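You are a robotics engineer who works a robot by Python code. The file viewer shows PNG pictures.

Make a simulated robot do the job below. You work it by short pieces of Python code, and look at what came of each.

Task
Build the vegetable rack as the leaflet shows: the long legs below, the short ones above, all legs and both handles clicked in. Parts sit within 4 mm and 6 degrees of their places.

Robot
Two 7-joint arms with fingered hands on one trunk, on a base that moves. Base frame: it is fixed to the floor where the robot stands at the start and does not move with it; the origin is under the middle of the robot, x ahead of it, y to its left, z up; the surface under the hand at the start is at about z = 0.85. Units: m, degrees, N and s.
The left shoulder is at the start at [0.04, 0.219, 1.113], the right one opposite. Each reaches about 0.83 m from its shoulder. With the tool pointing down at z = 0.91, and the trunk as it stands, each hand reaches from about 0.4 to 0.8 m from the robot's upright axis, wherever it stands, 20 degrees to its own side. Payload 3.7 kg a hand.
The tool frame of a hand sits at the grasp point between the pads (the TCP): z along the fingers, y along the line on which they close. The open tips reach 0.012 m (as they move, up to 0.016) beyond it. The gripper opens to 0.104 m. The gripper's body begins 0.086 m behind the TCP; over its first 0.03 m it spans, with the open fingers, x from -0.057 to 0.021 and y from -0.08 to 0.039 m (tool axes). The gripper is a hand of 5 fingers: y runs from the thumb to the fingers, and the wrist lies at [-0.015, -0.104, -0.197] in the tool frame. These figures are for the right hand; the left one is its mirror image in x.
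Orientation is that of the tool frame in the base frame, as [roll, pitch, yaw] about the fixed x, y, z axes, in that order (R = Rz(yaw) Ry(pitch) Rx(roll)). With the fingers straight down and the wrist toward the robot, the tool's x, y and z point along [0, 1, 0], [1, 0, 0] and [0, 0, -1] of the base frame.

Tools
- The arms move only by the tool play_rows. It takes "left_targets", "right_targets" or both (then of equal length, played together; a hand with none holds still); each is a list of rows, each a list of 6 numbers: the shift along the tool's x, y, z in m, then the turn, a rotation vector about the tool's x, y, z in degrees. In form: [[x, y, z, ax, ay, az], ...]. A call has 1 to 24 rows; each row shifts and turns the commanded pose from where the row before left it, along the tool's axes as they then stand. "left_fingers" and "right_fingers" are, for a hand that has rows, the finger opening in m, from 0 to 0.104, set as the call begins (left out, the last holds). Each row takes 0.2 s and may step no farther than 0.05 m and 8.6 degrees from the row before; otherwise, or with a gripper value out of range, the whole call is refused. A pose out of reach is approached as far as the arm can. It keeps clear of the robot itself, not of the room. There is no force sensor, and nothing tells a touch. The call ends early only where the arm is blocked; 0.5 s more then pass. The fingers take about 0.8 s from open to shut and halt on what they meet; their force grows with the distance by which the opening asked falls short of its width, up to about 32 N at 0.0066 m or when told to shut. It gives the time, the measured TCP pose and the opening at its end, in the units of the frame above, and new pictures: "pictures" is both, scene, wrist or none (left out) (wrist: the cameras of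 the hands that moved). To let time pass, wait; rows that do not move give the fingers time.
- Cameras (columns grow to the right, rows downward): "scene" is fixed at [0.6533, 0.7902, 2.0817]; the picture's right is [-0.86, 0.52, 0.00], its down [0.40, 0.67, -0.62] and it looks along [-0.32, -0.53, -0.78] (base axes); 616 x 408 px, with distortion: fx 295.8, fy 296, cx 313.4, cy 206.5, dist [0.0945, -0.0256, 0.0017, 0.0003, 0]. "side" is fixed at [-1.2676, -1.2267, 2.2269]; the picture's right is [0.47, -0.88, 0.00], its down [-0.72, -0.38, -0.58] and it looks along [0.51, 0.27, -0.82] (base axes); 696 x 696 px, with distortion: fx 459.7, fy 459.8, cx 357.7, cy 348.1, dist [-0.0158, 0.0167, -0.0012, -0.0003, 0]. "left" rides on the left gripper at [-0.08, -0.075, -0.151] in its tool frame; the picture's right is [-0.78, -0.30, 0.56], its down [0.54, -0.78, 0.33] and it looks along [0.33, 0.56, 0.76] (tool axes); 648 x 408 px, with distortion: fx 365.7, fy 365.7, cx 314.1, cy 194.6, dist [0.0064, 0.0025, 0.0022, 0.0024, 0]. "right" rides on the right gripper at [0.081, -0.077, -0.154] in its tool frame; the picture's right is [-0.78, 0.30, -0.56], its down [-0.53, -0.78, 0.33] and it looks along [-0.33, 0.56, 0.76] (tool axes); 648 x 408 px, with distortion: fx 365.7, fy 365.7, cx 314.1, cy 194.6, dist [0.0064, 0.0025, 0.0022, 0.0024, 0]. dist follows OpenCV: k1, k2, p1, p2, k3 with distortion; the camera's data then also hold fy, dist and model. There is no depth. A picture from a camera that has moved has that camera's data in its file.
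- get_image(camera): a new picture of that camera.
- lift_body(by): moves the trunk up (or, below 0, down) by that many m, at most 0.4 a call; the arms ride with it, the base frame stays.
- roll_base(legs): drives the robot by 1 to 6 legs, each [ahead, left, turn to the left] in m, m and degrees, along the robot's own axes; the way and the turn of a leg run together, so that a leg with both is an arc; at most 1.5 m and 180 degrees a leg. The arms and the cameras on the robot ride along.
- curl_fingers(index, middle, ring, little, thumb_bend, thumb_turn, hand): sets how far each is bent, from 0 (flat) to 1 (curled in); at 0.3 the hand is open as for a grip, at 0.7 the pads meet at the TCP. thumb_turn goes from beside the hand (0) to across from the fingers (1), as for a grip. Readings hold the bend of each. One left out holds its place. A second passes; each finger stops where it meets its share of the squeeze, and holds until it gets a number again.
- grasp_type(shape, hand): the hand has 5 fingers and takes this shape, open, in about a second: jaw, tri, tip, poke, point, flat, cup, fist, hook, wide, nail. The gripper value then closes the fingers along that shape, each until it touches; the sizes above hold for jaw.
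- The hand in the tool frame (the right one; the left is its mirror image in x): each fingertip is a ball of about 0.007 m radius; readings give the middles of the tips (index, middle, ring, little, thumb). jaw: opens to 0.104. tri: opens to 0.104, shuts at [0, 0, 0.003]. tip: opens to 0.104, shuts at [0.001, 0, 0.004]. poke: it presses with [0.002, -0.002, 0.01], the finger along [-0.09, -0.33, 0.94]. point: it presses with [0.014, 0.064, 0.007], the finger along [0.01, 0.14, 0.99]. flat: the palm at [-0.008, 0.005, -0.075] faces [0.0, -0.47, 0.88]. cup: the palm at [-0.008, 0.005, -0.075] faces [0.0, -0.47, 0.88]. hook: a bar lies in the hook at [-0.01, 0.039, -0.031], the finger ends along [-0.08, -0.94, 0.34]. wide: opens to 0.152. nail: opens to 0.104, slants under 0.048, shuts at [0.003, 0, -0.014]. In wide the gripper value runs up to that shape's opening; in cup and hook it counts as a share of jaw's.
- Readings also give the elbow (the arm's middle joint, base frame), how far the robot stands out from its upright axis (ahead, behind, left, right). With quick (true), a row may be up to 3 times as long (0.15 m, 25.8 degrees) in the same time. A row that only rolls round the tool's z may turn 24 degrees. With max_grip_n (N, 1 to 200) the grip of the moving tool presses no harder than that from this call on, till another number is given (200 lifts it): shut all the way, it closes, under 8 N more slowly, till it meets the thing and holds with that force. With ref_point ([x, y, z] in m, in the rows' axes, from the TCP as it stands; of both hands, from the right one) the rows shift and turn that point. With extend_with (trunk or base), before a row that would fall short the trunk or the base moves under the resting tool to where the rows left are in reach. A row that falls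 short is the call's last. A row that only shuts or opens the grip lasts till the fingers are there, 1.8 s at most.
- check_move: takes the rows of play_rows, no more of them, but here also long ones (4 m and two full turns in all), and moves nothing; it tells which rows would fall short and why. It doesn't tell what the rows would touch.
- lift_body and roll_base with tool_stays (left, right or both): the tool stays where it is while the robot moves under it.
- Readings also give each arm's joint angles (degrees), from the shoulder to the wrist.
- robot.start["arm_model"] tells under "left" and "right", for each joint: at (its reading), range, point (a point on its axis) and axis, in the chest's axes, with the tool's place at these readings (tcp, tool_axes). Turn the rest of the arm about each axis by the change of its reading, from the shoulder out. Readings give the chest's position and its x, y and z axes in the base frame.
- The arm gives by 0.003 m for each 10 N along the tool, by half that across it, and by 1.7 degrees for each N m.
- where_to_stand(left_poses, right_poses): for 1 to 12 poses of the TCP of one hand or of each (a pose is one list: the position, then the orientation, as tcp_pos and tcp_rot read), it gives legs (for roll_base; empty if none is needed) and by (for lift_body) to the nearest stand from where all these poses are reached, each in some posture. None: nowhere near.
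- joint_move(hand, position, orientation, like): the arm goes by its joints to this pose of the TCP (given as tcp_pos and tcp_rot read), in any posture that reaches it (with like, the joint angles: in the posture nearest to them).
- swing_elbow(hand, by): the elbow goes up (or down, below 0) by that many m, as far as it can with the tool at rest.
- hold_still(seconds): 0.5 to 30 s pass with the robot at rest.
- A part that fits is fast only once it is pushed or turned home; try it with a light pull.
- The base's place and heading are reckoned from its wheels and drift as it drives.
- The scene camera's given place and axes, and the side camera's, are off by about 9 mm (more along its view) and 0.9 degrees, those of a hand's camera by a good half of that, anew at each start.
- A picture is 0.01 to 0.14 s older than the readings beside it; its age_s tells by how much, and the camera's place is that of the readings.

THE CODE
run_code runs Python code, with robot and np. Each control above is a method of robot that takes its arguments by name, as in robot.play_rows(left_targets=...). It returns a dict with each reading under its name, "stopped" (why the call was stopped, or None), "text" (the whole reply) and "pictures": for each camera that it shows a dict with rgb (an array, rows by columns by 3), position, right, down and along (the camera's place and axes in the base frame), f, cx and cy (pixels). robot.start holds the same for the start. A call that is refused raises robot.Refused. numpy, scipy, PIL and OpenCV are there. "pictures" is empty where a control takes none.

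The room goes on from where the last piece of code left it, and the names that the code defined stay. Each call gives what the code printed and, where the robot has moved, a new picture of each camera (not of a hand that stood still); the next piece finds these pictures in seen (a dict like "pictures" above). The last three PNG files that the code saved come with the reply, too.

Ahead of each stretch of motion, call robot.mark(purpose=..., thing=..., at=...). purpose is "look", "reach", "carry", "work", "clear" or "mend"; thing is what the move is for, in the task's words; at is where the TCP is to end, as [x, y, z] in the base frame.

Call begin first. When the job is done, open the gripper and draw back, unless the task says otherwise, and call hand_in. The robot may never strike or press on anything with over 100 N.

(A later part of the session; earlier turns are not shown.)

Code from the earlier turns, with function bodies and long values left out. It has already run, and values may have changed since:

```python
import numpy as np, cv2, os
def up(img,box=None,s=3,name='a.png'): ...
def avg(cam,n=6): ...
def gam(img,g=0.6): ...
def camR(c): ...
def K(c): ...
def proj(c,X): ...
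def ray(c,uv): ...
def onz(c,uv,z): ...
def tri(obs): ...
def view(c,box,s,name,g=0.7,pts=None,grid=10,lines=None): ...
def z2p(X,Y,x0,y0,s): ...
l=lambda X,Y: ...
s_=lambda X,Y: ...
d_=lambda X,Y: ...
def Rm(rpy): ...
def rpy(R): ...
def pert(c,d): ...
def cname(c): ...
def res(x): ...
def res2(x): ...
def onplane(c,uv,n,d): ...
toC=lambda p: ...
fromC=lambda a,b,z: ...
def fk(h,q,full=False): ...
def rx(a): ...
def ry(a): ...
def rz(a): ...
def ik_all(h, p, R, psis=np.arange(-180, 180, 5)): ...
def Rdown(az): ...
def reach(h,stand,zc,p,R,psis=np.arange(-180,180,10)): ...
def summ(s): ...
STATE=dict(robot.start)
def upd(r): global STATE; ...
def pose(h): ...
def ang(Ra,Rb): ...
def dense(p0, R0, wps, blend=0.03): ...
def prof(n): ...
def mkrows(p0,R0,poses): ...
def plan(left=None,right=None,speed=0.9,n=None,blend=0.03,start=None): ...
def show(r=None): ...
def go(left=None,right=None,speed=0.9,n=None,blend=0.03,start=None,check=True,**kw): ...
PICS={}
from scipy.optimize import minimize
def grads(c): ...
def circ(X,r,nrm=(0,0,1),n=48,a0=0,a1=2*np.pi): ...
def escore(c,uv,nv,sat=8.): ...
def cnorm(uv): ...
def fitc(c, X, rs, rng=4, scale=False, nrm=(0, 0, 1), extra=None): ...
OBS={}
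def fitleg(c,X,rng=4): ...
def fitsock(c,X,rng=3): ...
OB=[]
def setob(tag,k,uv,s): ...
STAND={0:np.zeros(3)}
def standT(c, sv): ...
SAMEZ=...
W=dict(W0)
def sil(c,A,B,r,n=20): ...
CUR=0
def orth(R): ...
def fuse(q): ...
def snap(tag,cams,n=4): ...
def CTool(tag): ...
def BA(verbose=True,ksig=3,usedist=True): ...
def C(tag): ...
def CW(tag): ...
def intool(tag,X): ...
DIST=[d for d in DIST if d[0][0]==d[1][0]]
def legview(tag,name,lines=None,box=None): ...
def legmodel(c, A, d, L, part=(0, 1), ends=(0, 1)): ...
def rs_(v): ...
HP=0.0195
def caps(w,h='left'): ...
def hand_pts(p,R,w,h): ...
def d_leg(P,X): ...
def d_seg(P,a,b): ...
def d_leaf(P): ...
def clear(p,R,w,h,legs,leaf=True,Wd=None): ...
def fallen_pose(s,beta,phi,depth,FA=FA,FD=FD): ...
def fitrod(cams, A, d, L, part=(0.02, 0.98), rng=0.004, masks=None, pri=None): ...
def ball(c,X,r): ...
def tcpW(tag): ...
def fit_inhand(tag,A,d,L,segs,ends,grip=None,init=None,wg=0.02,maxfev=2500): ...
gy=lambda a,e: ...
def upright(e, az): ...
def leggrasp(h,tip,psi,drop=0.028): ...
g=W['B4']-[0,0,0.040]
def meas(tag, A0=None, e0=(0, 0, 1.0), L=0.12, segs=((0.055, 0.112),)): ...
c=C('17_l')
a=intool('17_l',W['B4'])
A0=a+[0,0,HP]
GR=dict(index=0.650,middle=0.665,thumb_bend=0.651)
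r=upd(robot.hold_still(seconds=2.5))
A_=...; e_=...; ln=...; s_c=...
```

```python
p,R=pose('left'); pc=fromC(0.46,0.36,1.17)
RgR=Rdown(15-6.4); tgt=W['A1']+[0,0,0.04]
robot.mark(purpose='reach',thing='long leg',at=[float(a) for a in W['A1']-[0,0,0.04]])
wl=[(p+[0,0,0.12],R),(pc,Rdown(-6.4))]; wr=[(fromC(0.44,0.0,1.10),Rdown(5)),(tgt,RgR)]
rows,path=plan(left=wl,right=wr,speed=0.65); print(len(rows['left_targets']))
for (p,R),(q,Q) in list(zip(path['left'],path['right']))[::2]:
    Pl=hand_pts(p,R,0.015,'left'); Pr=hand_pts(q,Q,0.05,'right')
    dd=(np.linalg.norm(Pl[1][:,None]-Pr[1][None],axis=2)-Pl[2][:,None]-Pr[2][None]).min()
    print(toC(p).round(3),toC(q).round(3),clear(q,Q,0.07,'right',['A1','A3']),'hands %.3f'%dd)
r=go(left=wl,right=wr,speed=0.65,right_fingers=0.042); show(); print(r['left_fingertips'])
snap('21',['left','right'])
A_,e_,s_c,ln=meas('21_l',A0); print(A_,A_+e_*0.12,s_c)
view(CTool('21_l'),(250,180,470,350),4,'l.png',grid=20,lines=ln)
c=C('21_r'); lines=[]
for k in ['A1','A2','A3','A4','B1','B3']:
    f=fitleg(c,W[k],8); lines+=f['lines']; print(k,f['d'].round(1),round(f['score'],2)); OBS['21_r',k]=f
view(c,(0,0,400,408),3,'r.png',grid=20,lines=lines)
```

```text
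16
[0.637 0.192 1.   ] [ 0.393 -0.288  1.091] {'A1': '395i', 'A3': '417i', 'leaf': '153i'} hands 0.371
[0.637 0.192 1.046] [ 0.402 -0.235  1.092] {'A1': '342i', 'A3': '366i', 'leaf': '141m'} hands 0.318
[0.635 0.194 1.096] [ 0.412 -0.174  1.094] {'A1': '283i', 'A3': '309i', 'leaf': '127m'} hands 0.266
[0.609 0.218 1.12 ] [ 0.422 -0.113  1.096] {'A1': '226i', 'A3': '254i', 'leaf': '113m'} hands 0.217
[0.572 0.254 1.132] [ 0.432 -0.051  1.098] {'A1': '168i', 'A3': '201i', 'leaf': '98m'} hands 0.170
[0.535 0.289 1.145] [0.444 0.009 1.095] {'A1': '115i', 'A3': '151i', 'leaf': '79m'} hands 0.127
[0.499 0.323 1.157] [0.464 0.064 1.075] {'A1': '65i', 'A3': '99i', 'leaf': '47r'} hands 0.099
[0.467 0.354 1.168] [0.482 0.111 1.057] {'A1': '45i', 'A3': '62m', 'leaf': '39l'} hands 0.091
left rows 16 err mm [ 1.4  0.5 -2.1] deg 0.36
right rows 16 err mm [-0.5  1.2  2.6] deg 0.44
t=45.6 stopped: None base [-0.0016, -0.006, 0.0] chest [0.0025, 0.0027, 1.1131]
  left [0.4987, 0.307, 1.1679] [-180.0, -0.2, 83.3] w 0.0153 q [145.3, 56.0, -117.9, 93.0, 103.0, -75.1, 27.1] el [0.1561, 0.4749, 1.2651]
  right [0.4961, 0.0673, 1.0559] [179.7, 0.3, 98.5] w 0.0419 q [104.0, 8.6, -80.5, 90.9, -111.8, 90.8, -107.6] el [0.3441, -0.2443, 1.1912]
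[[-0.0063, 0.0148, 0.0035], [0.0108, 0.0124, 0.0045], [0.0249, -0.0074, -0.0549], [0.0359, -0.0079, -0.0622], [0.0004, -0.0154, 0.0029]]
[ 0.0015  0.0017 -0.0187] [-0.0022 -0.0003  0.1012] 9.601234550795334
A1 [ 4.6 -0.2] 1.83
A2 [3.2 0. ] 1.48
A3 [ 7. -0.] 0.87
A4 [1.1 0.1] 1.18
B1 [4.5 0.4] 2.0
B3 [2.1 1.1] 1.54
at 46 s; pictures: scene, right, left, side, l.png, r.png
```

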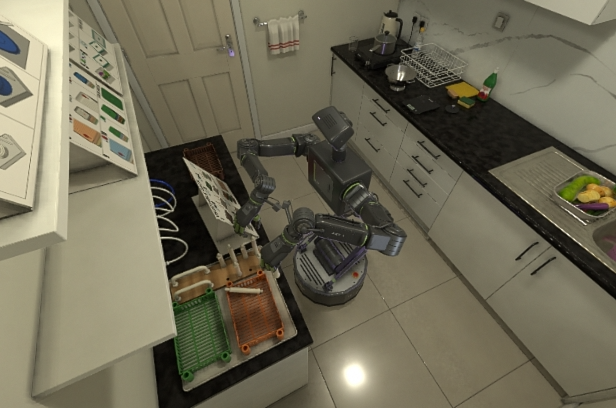

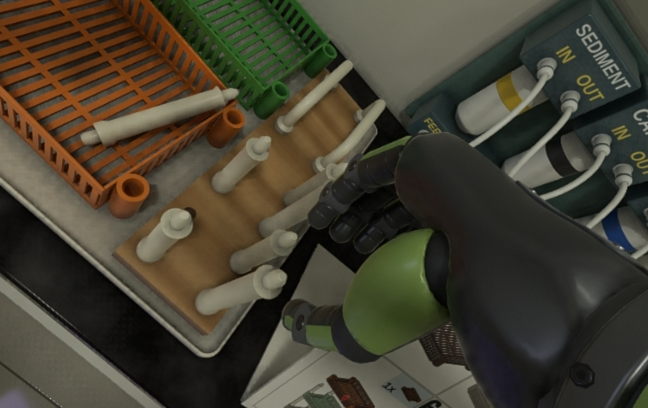

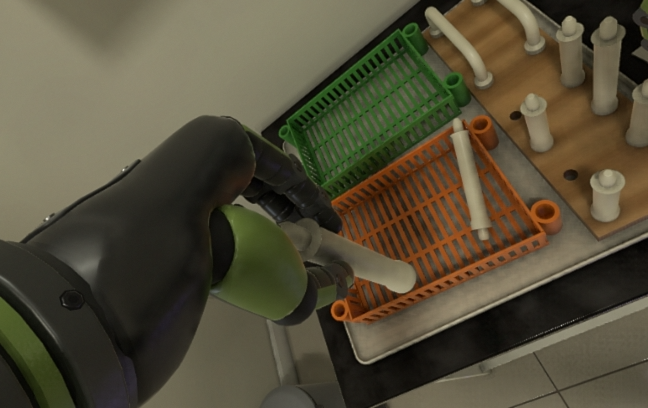

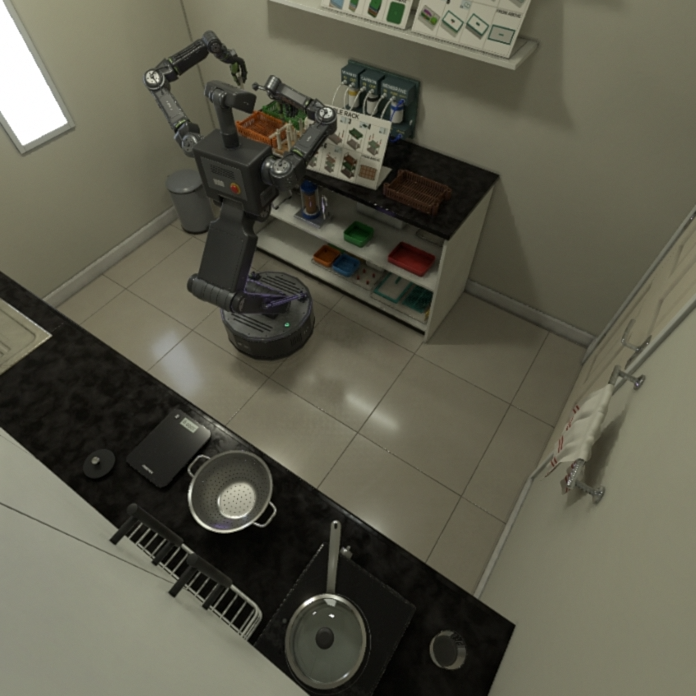

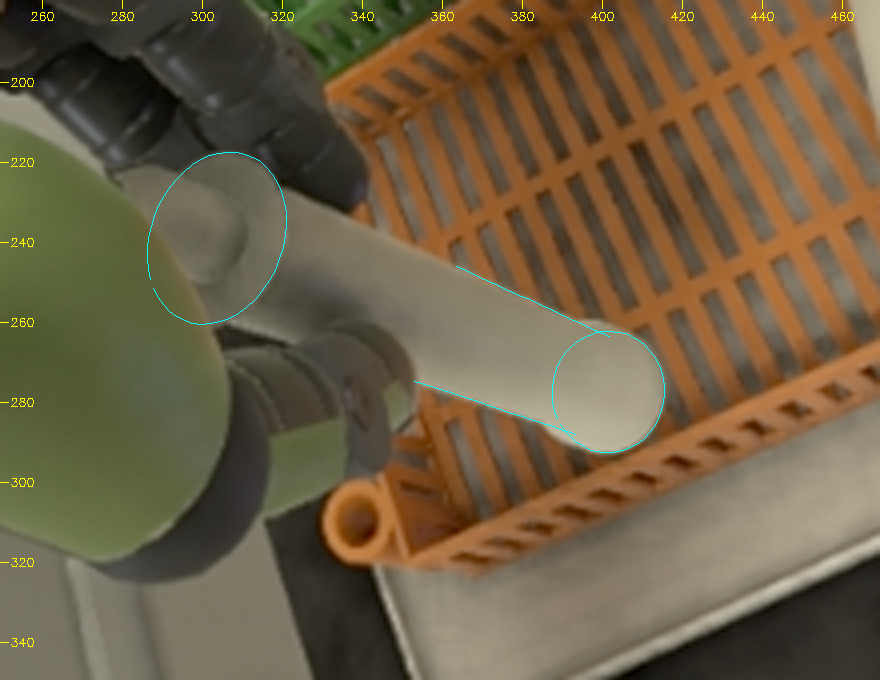

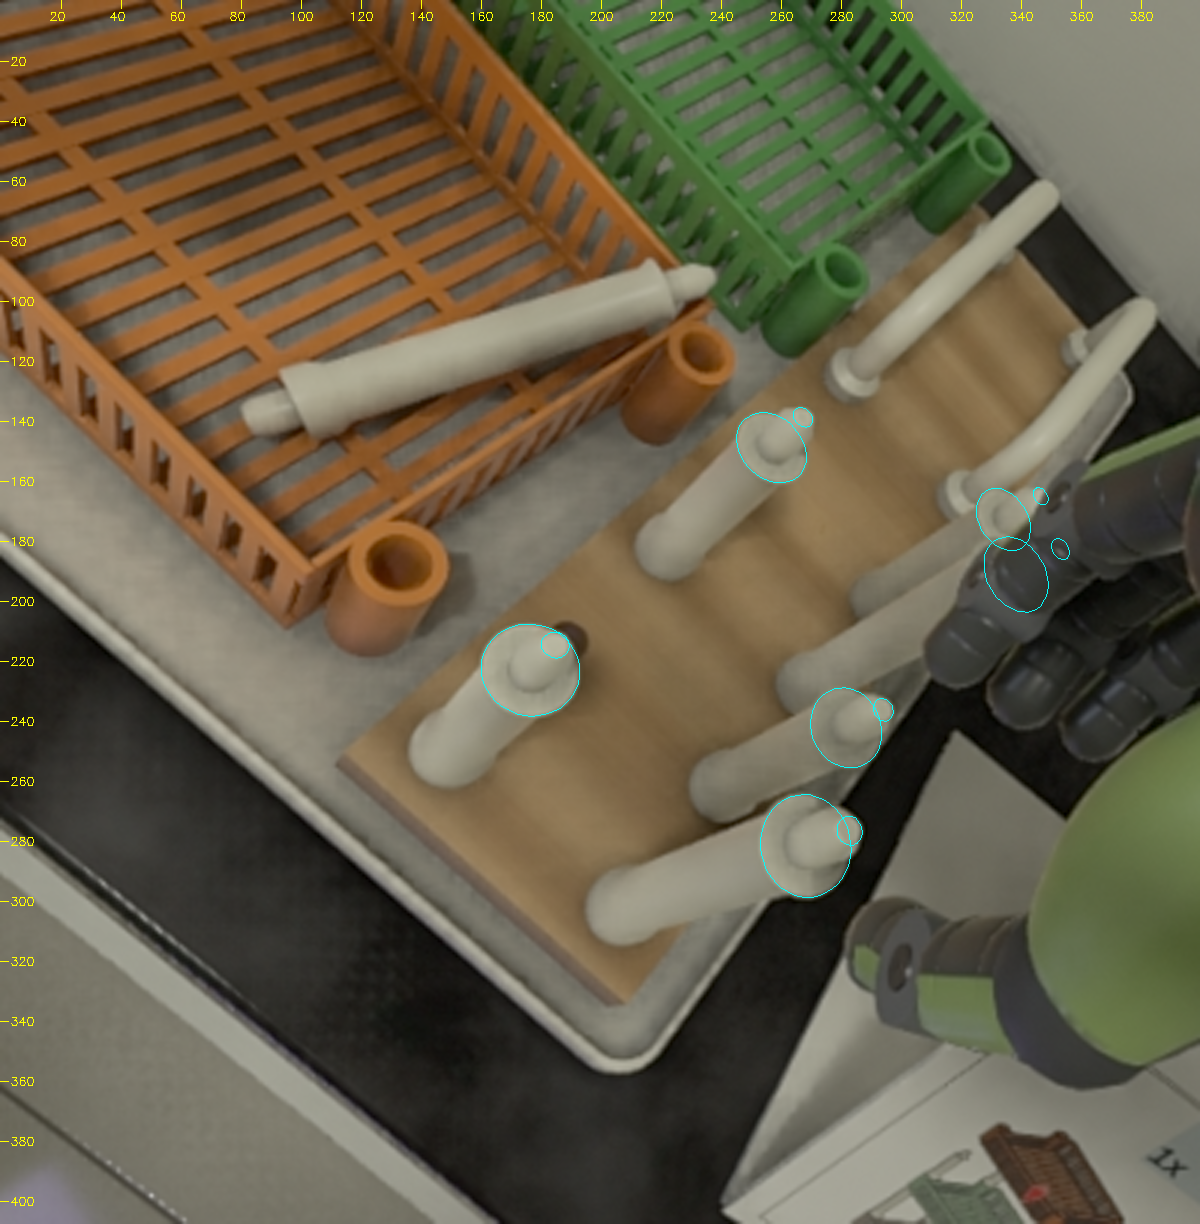

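```python
for k in ['A1','A2','B1','B3']: setob('21_r',k,OBS['21_r',k]['uv'],0.3)
zs=W['O_nr2'][2]
def addsock(tag,k,uv=None,rng=3,sig=0.3,z=None,pr=True):
    c=CW(tag); X=W[k] if uv is None else onz(c,[uv],z or zs)[0]
    f=fitsock(c,X,rng); setob(tag,k,f['uv'],sig)
    if k not in W: W[k]=onz(c,[f['uv']],z or zs)[0]
    if pr: print(tag,k,f['d'].round(1),round(f['score'],2))
    return f['lines']
def addleg(tag,k,rng=4,sig=0.3,pr=True):
    f=fitleg(CW(tag),W[k],rng); setob(tag,k,f['uv'],sig)
    if pr: print(tag,k,f['d'].round(1),round(f['score'],2))
    return f['lines']
lr=[];ll=[]
for k,uv in(('O_nr3',(398,562)),('O_fr3',(700,352)),('G_nr',(841,268)),('G_fr',(988,152))): lr+=addsock('21_r',k,z2p(*uv,0,0,3))
for k,uv in(('O_nr3',(545,210)),('O_fr3',(481,123)),('O_nl3',(340,310)),('G_nr',(454,80)),('G_fr',(411,30)),('G_fl',(285,131))): ll+=addsock('21_l',k,np.array(uv,float))
for k in('B1','B3','A3','A4'): ll+=addleg('21_l',k)
SAMEZ[2]+=['O_nr3','O_fr3','O_nl3','G_fl']; DIST.append(('O_nr3','O_fr3',0.13))
o=BA(ksig=5)
for k in('A1','O_nr3','O_fr3','O_nl3','G_nr','G_fr','G_fl'): print(k,toC(W[k]))
print(np.linalg.norm(W['O_nr3']-W['O_nl3']),np.linalg.norm(W['G_fr']-W['G_fl']),intool('21_r',W['A1']))
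view(CW('21_l'),(260,0,648,340),3,'l.png',grid=20,lines=ll)
ct=CTool('21_r'); ft=np.array(PICS['21_r']['state']['right_fingertips'])
view(ct,(260,170,400,350),6,'r.png',grid=20,lines=[ball(ct,X,0.007) for X in ft[[0,1,2,4]]],g=0.55)
```

```text
21_r O_nr3 [0.5 0. ] 1.97
21_r O_fr3 [ 0.6 -0. ] 1.83
21_r G_nr [0.3 0.7] 1.71
21_r G_fr [ 0.2 -0.1] 1.85
21_l O_nr3 [-0.7  1.1] 1.85
21_l O_fr3 [-1.1  0.9] 1.87
21_l O_nl3 [-1.1 -0.2] 2.25
21_l G_nr [-1.9 -0.1] 1.68
21_l G_fr [-1.4 -0.5] 1.95
21_l G_fl [-1.3  0. ] 1.9
21_l B1 [-1.4 -0.3] 1.78
21_l B3 [-0.9 -0.1] 1.51
21_l A3 [-1.1 -0.6] 1.77
21_l A4 [-0.5 -0.6] 1.89
left [ -4.8   4.5 -16.2] [-0.18 -0.5  -0.21] +- [0.6 0.5 0.8] [0.08 0.1  0.12]
right [ -2.7  -1.  -12.6] [0.12 0.3  0.25] +- [1.  0.9 1.1] [0.14 0.15 0.18]
0_l 18 rms 0.45 worst G_nr [-1.2  1.8] pose noise [-0.4 -0.2  0.1] [0.01 0.01 0.06]
0_r 3 rms 0.10 worst leafBR [0.2 0.1] pose noise [ 0.  -0.   0.1] [-0.01 -0.    0.  ]
1_l 9 rms 0.25 worst B3 [0.8 0.4] pose noise [ 0.5 -0.1  0. ] [-0.03  0.03  0.04]
2_l 5 rms 0.16 worst A3 [-0.4  0. ] pose noise [-0.   0.2  0.3] [-0.05 -0.08  0.04]
5_l 10 rms 0.16 worst B3 [0.4 0.4] pose noise [ 0.1  0.1 -0.1] [-0.01  0.03  0.02]
6_l 6 rms 0.12 worst O_nr2 [-0.3  0. ] pose noise [0.  0.2 0.6] [-0.   -0.03  0.03]
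7_l 3 rms 0.13 worst O_fr2 [-0.1 -0.2] pose noise [ 0.1 -0.2 -0.3] [-0.    0.02 -0.02]
11_l 4 rms 0.23 worst B4 [-0.  -0.5] pose noise [-0.1  0.1 -0.1] [ 0.04  0.01 -0.02]
12_l 6 rms 0.15 worst B3 [-0.3 -0.1] pose noise [0.6 0.2 0. ] [ 0.04 -0.02 -0.05]
13_l 3 rms 0.13 worst B3 [-0.1 -0.2] pose noise [-0.4 -0.2 -0.5] [ 0.    0.02 -0.06]
17_l 3 rms 0.09 worst A4 [-0.  -0.2] pose noise [-0.  -0.3  0.1] [-0.03 -0.02 -0.02]
21_r 8 rms 0.13 worst B3 [ 0.3 -0.1] pose noise [-0.1  0.1 -0. ] [ 0.01 -0.   -0.01]
21_l 10 rms 0.12 worst A4 [-0.2  0.2] pose noise [-0.2 -0.2 -0.2] [-0.    0.02 -0.  ]
A1 [0.4859 0.121  1.0135]
O_nr3 [0.5039 0.2374 0.9062]
O_fr3 [0.6336 0.2321 0.9061]
O_nl3 [0.5147 0.4992 0.9062]
G_nr [0.7153 0.2238 0.906 ]
G_fr [0.8452 0.224  0.906 ]
G_fl [0.8444 0.4857 0.9062]
0.26204322252910345 0.2616592628793799 [-0.0023  0.0001  0.042 ]
at 46 s; pictures: l.png, r.png
```

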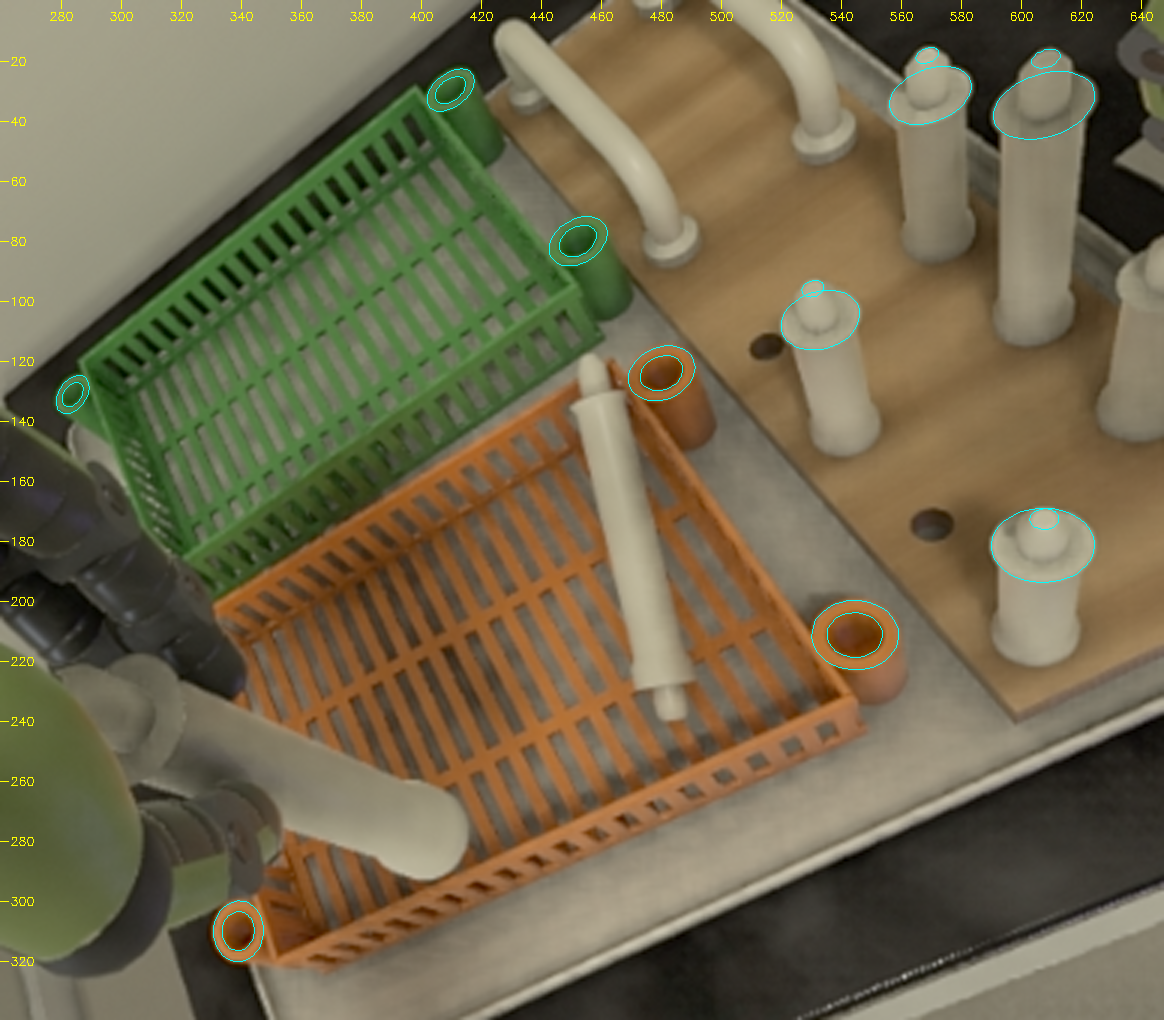

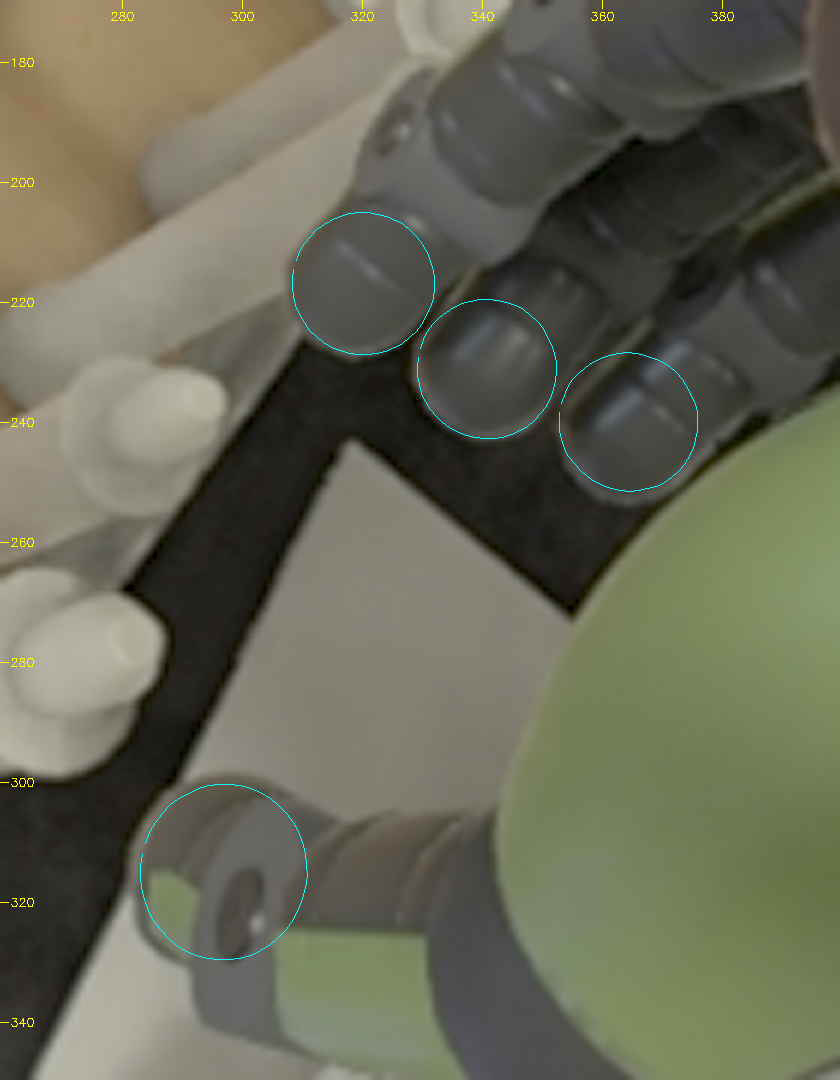

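```python
OB[:]=[o for o in OB if not(o[0]=='0_l' and o[1] in('G_nr',))]
g=W['A1']-[0,0,0.040]-RgR@np.array([-0.001,0.0005,0])
print(clear(g,RgR,0.042,'right',['A2','B1','A3']))
r=go(right=[(g+[0,0,0.055],RgR),(g,RgR)],n=5,blend=0.01,start={'right':tcpW('21_r')})
snap('22',['right'],2)
for k in('B1','B3'): addleg('22_r',k)
for k in('O_nr3','O_fr3'): addsock('22_r',k,rng=4)
o=BA(ksig=5,verbose=False); a=intool('22_r',W['A1']); print('leg tip in tool',a)
A0r=a+[0,0,HP]; A_,e_,s_c,ln=meas('22_r',A0r,segs=((0.01,0.112),)); print(A_,A_+e_*0.12,s_c)
view(CTool('22_r'),(170,180,390,350),5,'r.png',grid=20,lines=ln)
```

```text
{'A2': '3m', 'B1': '45i', 'A3': '35r', 'leaf': '35l'}
right rows 5 err mm [ 0.4 -0.8 -0.2] deg 0.24
22_r B1 [-1.8 -1.5] 1.71
22_r B3 [-1.4 -0.8] 1.67
22_r O_nr3 [-1.4 -1.1] 1.87
22_r O_fr3 [-1.  -1.1] 1.84
leg tip in tool [-0.001  -0.0003 -0.04  ]
[-0.0006 -0.0002 -0.0205] [-0.0012  0.0005  0.0995] 9.757200518069702
at 47 s; pictures: scene, right, side, r.png
```

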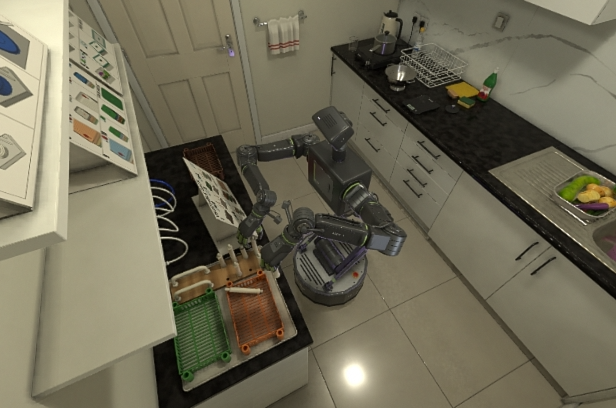

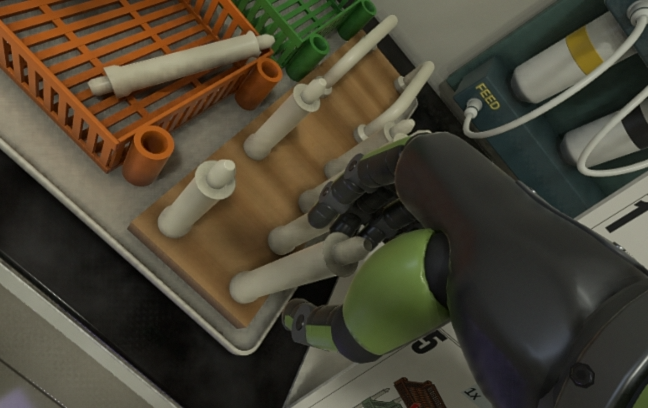

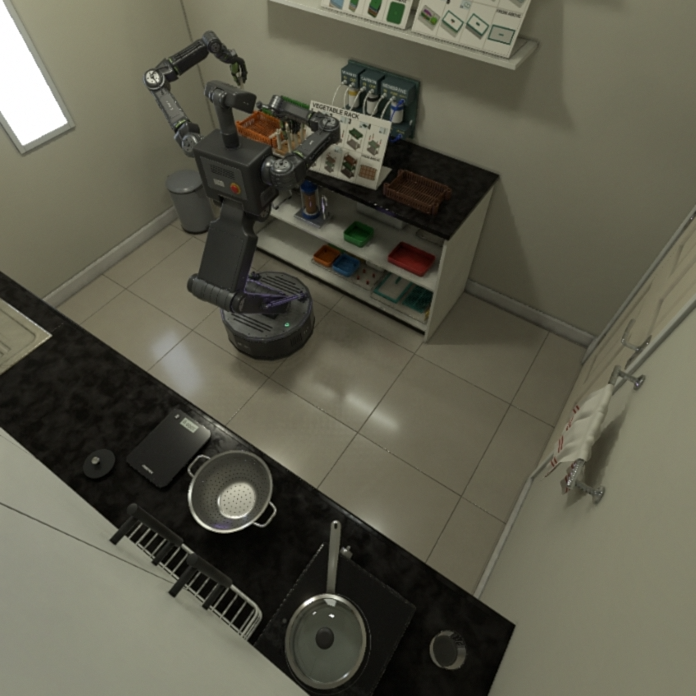

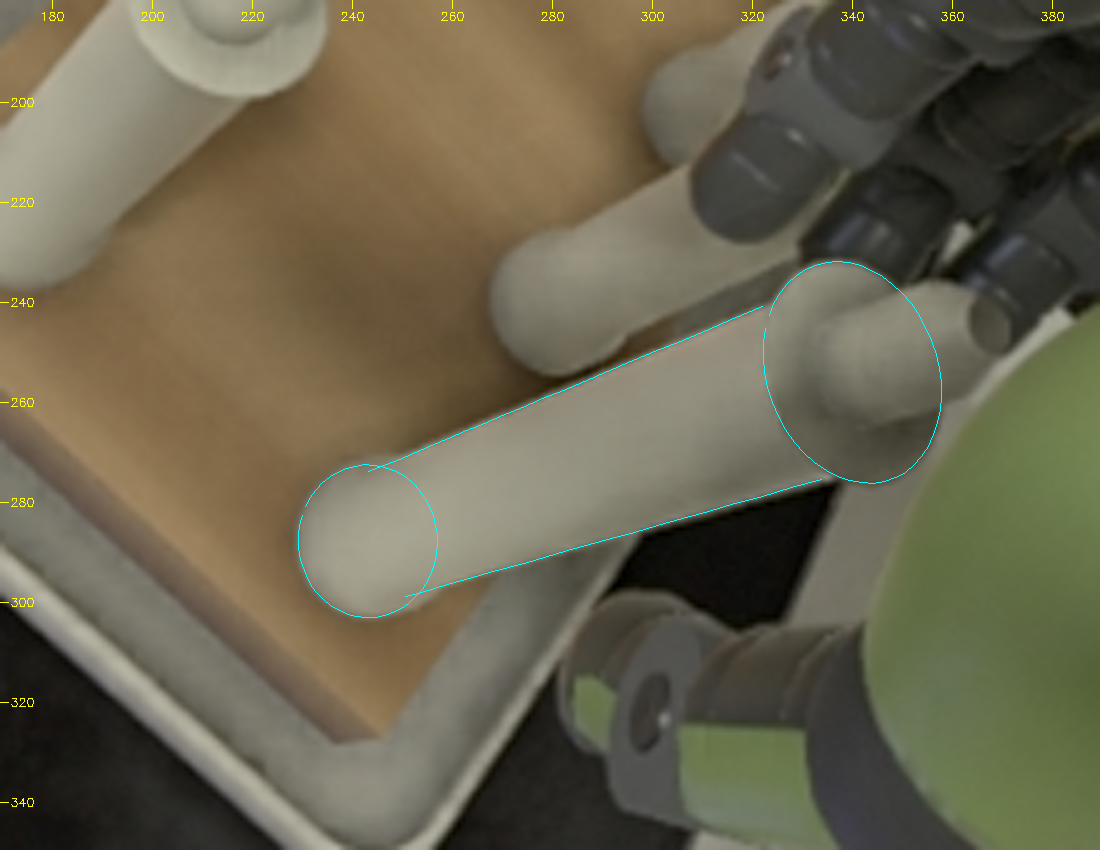

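```python
r=upd(robot.curl_fingers(hand='right',**GR)); print(r['right_fingertips'],r['right_bend'],r['clock'])
snap('23',['right'],1)
robot.mark(purpose='carry',thing='long leg',at=[float(a) for a in fromC(0.47,0.11,1.17)])
Z=[0]*6
r=upd(robot.play_rows(right_targets=[Z,Z,Z,[0,0,-0.005,0,0,0],[0,0,-0.009,0,0,0]],max_grip_n=12)); print(r['right_fingertips'],r['right_bend'],r['clock'])
snap('24',['right'],1)
for t in('23_r','24_r'):
    A_,e_,s_c,ln=meas(t,A0r); print(t,A_,A_+e_*0.12,s_c)
    view(CTool(t),(170,180,390,350),5,t+'.png',grid=20,lines=ln)
```

```text
[[0.0061, 0.0135, 0.0049], [-0.0116, 0.0125, 0.0044], [-0.0262, 0.0291, -0.0003], [-0.0423, 0.0306, -0.013], [-0.0001, -0.0152, 0.0036]] [0.65, 0.65, 0.54, 0.54, 0.65, 1.0] 48.4
[[0.0069, 0.0143, 0.004], [-0.0117, 0.0125, 0.0038], [-0.0262, 0.0291, -0.0003], [-0.0423, 0.0306, -0.013], [0.0, -0.0142, 0.0041]] [0.64, 0.66, 0.54, 0.54, 0.66, 1.0] 49.9
23_r [-0.0011 -0.0006 -0.0205] [-0.0019 -0.0001  0.0995] 8.704324805957764
24_r [-0.0011 -0.0003 -0.0205] [-0.0015  0.0009  0.0995] 9.459317984890209
at 50 s; pictures: scene, right, side, 23_r.png, 24_r.png
```

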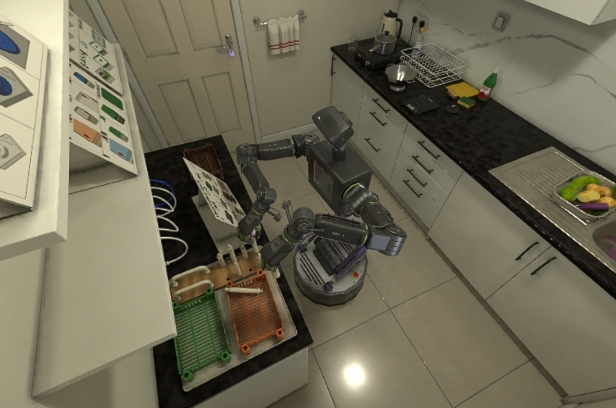

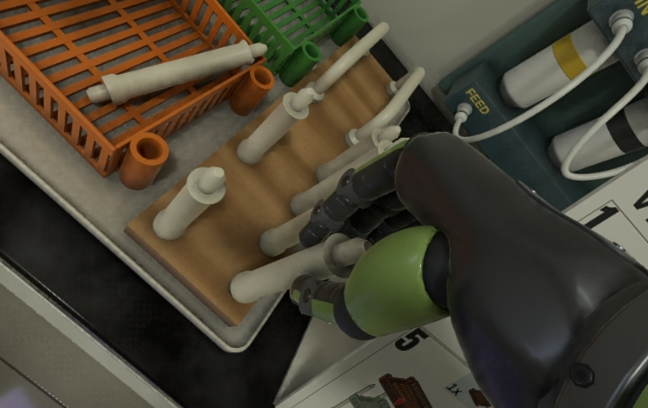

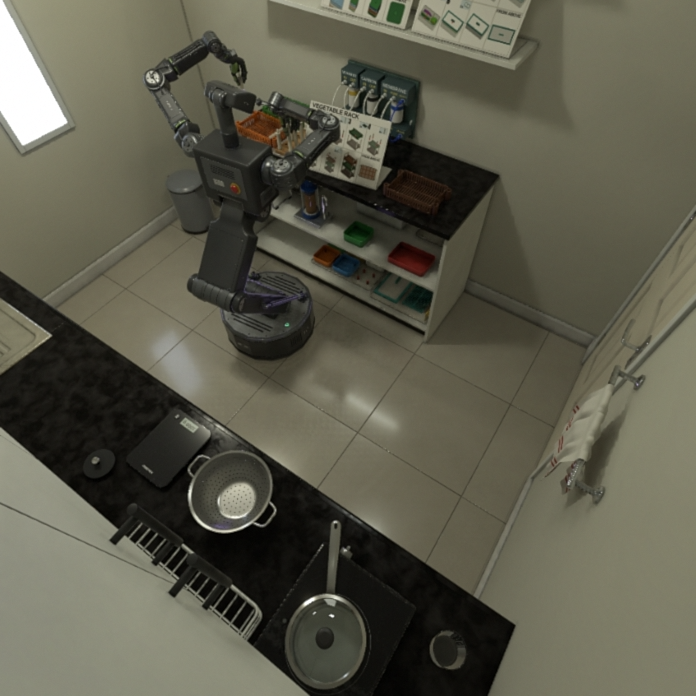

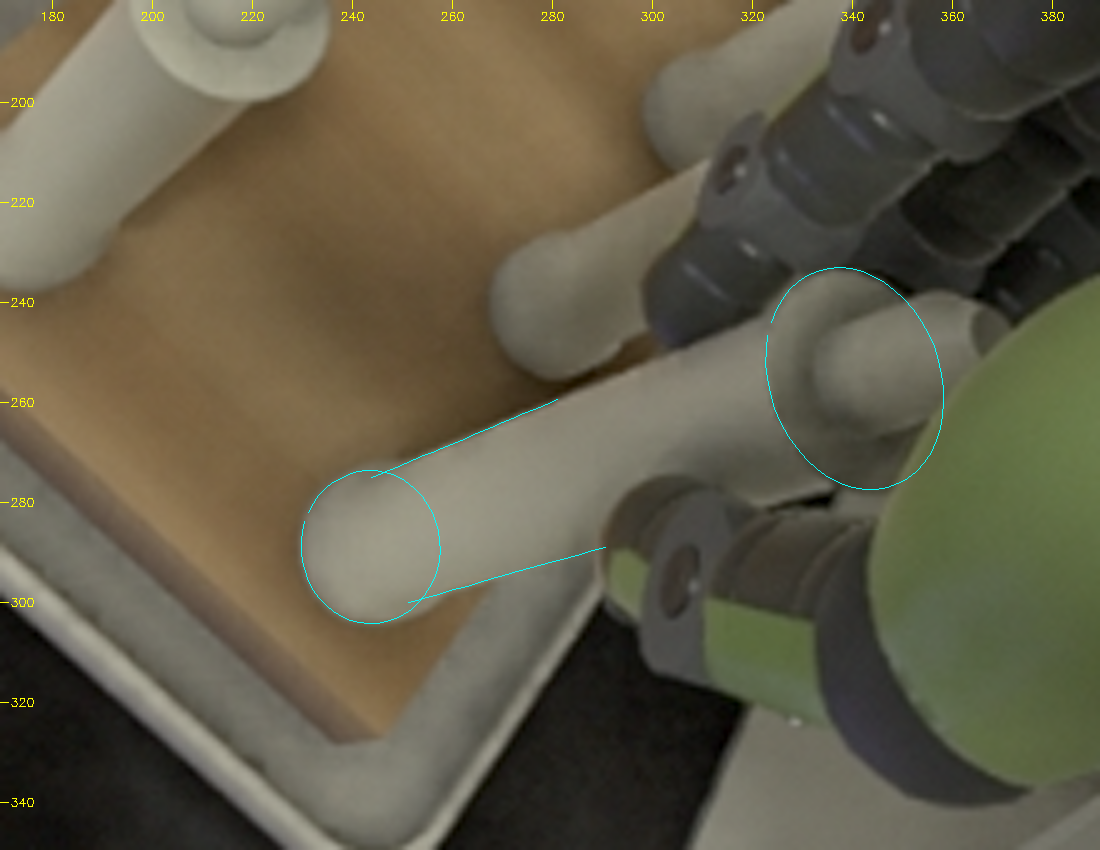

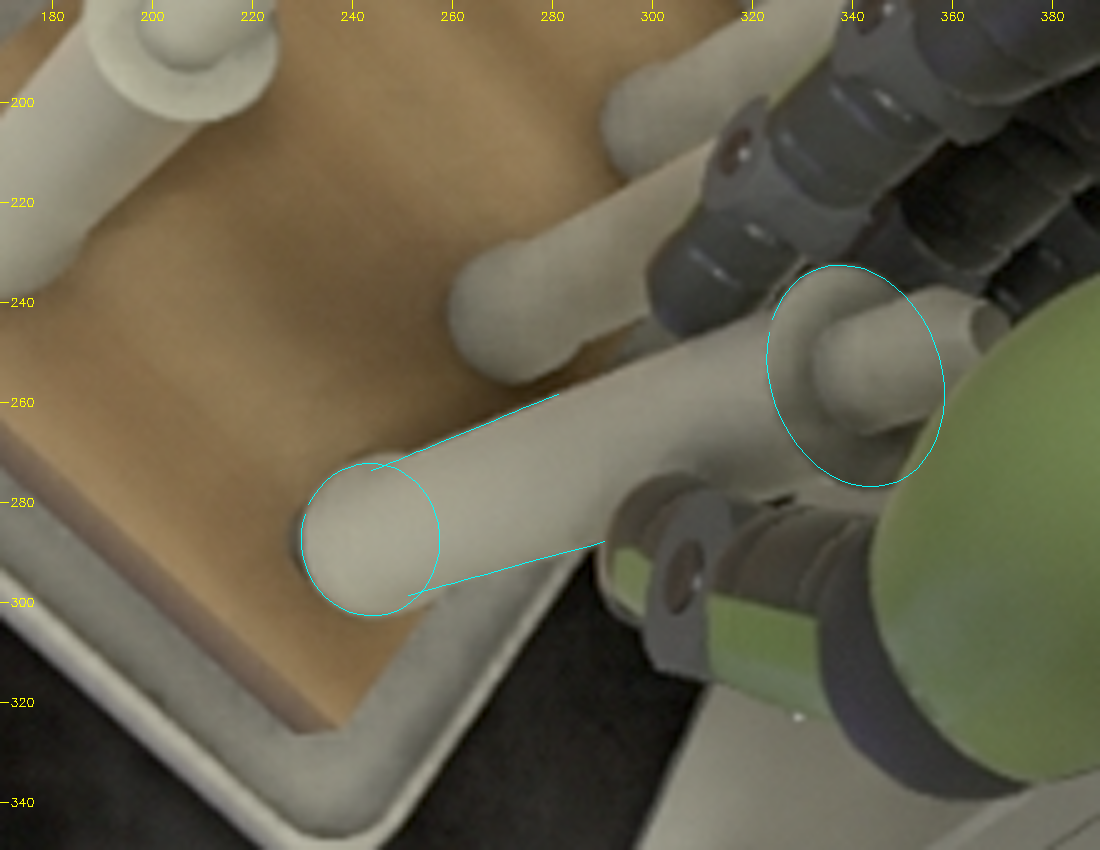

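```python
p,R=pose('right')
r=go(right=[(p+[0,0,0.08],R),(np.array([0.48,0.045,1.17]),Rdown(5))],speed=0.65); print(r['right_fingertips'],r['left_fingertips'])
snap('25',['right'],1); A_,e_,s_c,ln=meas('25_r',A0r); print(A_,A_+e_*0.12,s_c)
def drive(n,t,heading=0.,**kw):
    # target in the counter frame of the world; corrected for the known drift of the present stand
    global CUR
    b=np.array(STATE['robot x, y, heading'],float); sv=STAND[CUR]; pos=b[:2]+sv[:2]; hd=np.radians(b[2])+sv[2]
    d=fromC(n,t,0)[:2]-pos; dth=np.radians(heading-6.4)-hd
    v=rz(-hd-dth/2)[:2,:2]@d/np.sinc(dth/2/np.pi)
    r=upd(robot.roll_base(legs=[[float(v[0]),float(v[1]),float(np.degrees(dth))]],**kw))
    b2=np.array(r['robot x, y, heading']); new=max(STAND)+1
    STAND[new]=np.r_[sv[:2]+(rz(sv[2])[:2,:2]-np.eye(2))@(b2[:2]-b[:2]),sv[2]]; CUR=new
    print('drove',v.round(3),np.degrees(dth).round(1),'now',toC(np.r_[b2[:2],0]).round(3),b2[2],r['stopped'])
    return r
if s_c>7 and np.linalg.norm((A_+e_*0.12)[:2])<0.008:
    robot.mark(purpose='carry',thing='long legs',at=[float(a) for a in fromC(0.64,-0.70,1.0)])
    r=drive(0.02,-0.72); show(); print(r['right_fingertips'],r['left_fingertips'])
    snap('26',['left','right','scene'])
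    for t in('26_l','26_r'):
        c=CW(t); view(c,(0,0,648,408),2,t+'.png',grid=20,pts=proj(c,[W[k] for k in('br_nl','br_nr','br_fr','leafBR','leafTR')]))
```

```text
right rows 7 err mm [-2.6 -1.   1. ] deg 0.35
[[0.0069, 0.0143, 0.004], [-0.0117, 0.0125, 0.0038], [-0.0262, 0.0291, -0.0003], [-0.0423, 0.0306, -0.013], [0.0, -0.0142, 0.0041]] [[-0.0063, 0.0148, 0.0035], [0.0108, 0.0124, 0.0045], [0.0249, -0.0074, -0.0549], [0.0359, -0.0079, -0.0622], [0.0004, -0.0154, 0.0029]]
[-0.0001 -0.0002 -0.0205] [-0.0049  0.0003  0.0994] 7.457744738033214
drove [-0.019 -0.714] -6.4 now [ 0.018 -0.689  0.   ] -5.6 None
t=56.2 stopped: None base [-0.0588, -0.687, -5.6] chest [-0.054, -0.688, 1.113]
  left [0.4712, -0.432, 1.1665] [-180.0, -0.2, 77.7] w 0.0153 q [145.3, 56.1, -117.9, 93.0, 103.0, -75.1, 27.0] el [0.1472, -0.2338, 1.2654]
  right [0.4236, -0.6922, 1.1688] [179.9, 0.1, 89.5] w 0.0152 q [116.9, 9.2, -75.7, 83.8, -100.6, 98.3, -111.7] el [0.2378, -0.9684, 1.2627]
[[0.0069, 0.0143, 0.004], [-0.0117, 0.0125, 0.0038], [-0.0262, 0.0291, -0.0003], [-0.0423, 0.0306, -0.013], [0.0, -0.0142, 0.0041]] [[-0.0063, 0.0148, 0.0035], [0.0108, 0.0124, 0.0045], [0.0249, -0.0074, -0.0549], [0.0359, -0.0079, -0.0622], [0.0004, -0.0154, 0.0029]]
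at 56 s; pictures: scene, right, left, side, 26_l.png, 26_r.png
```

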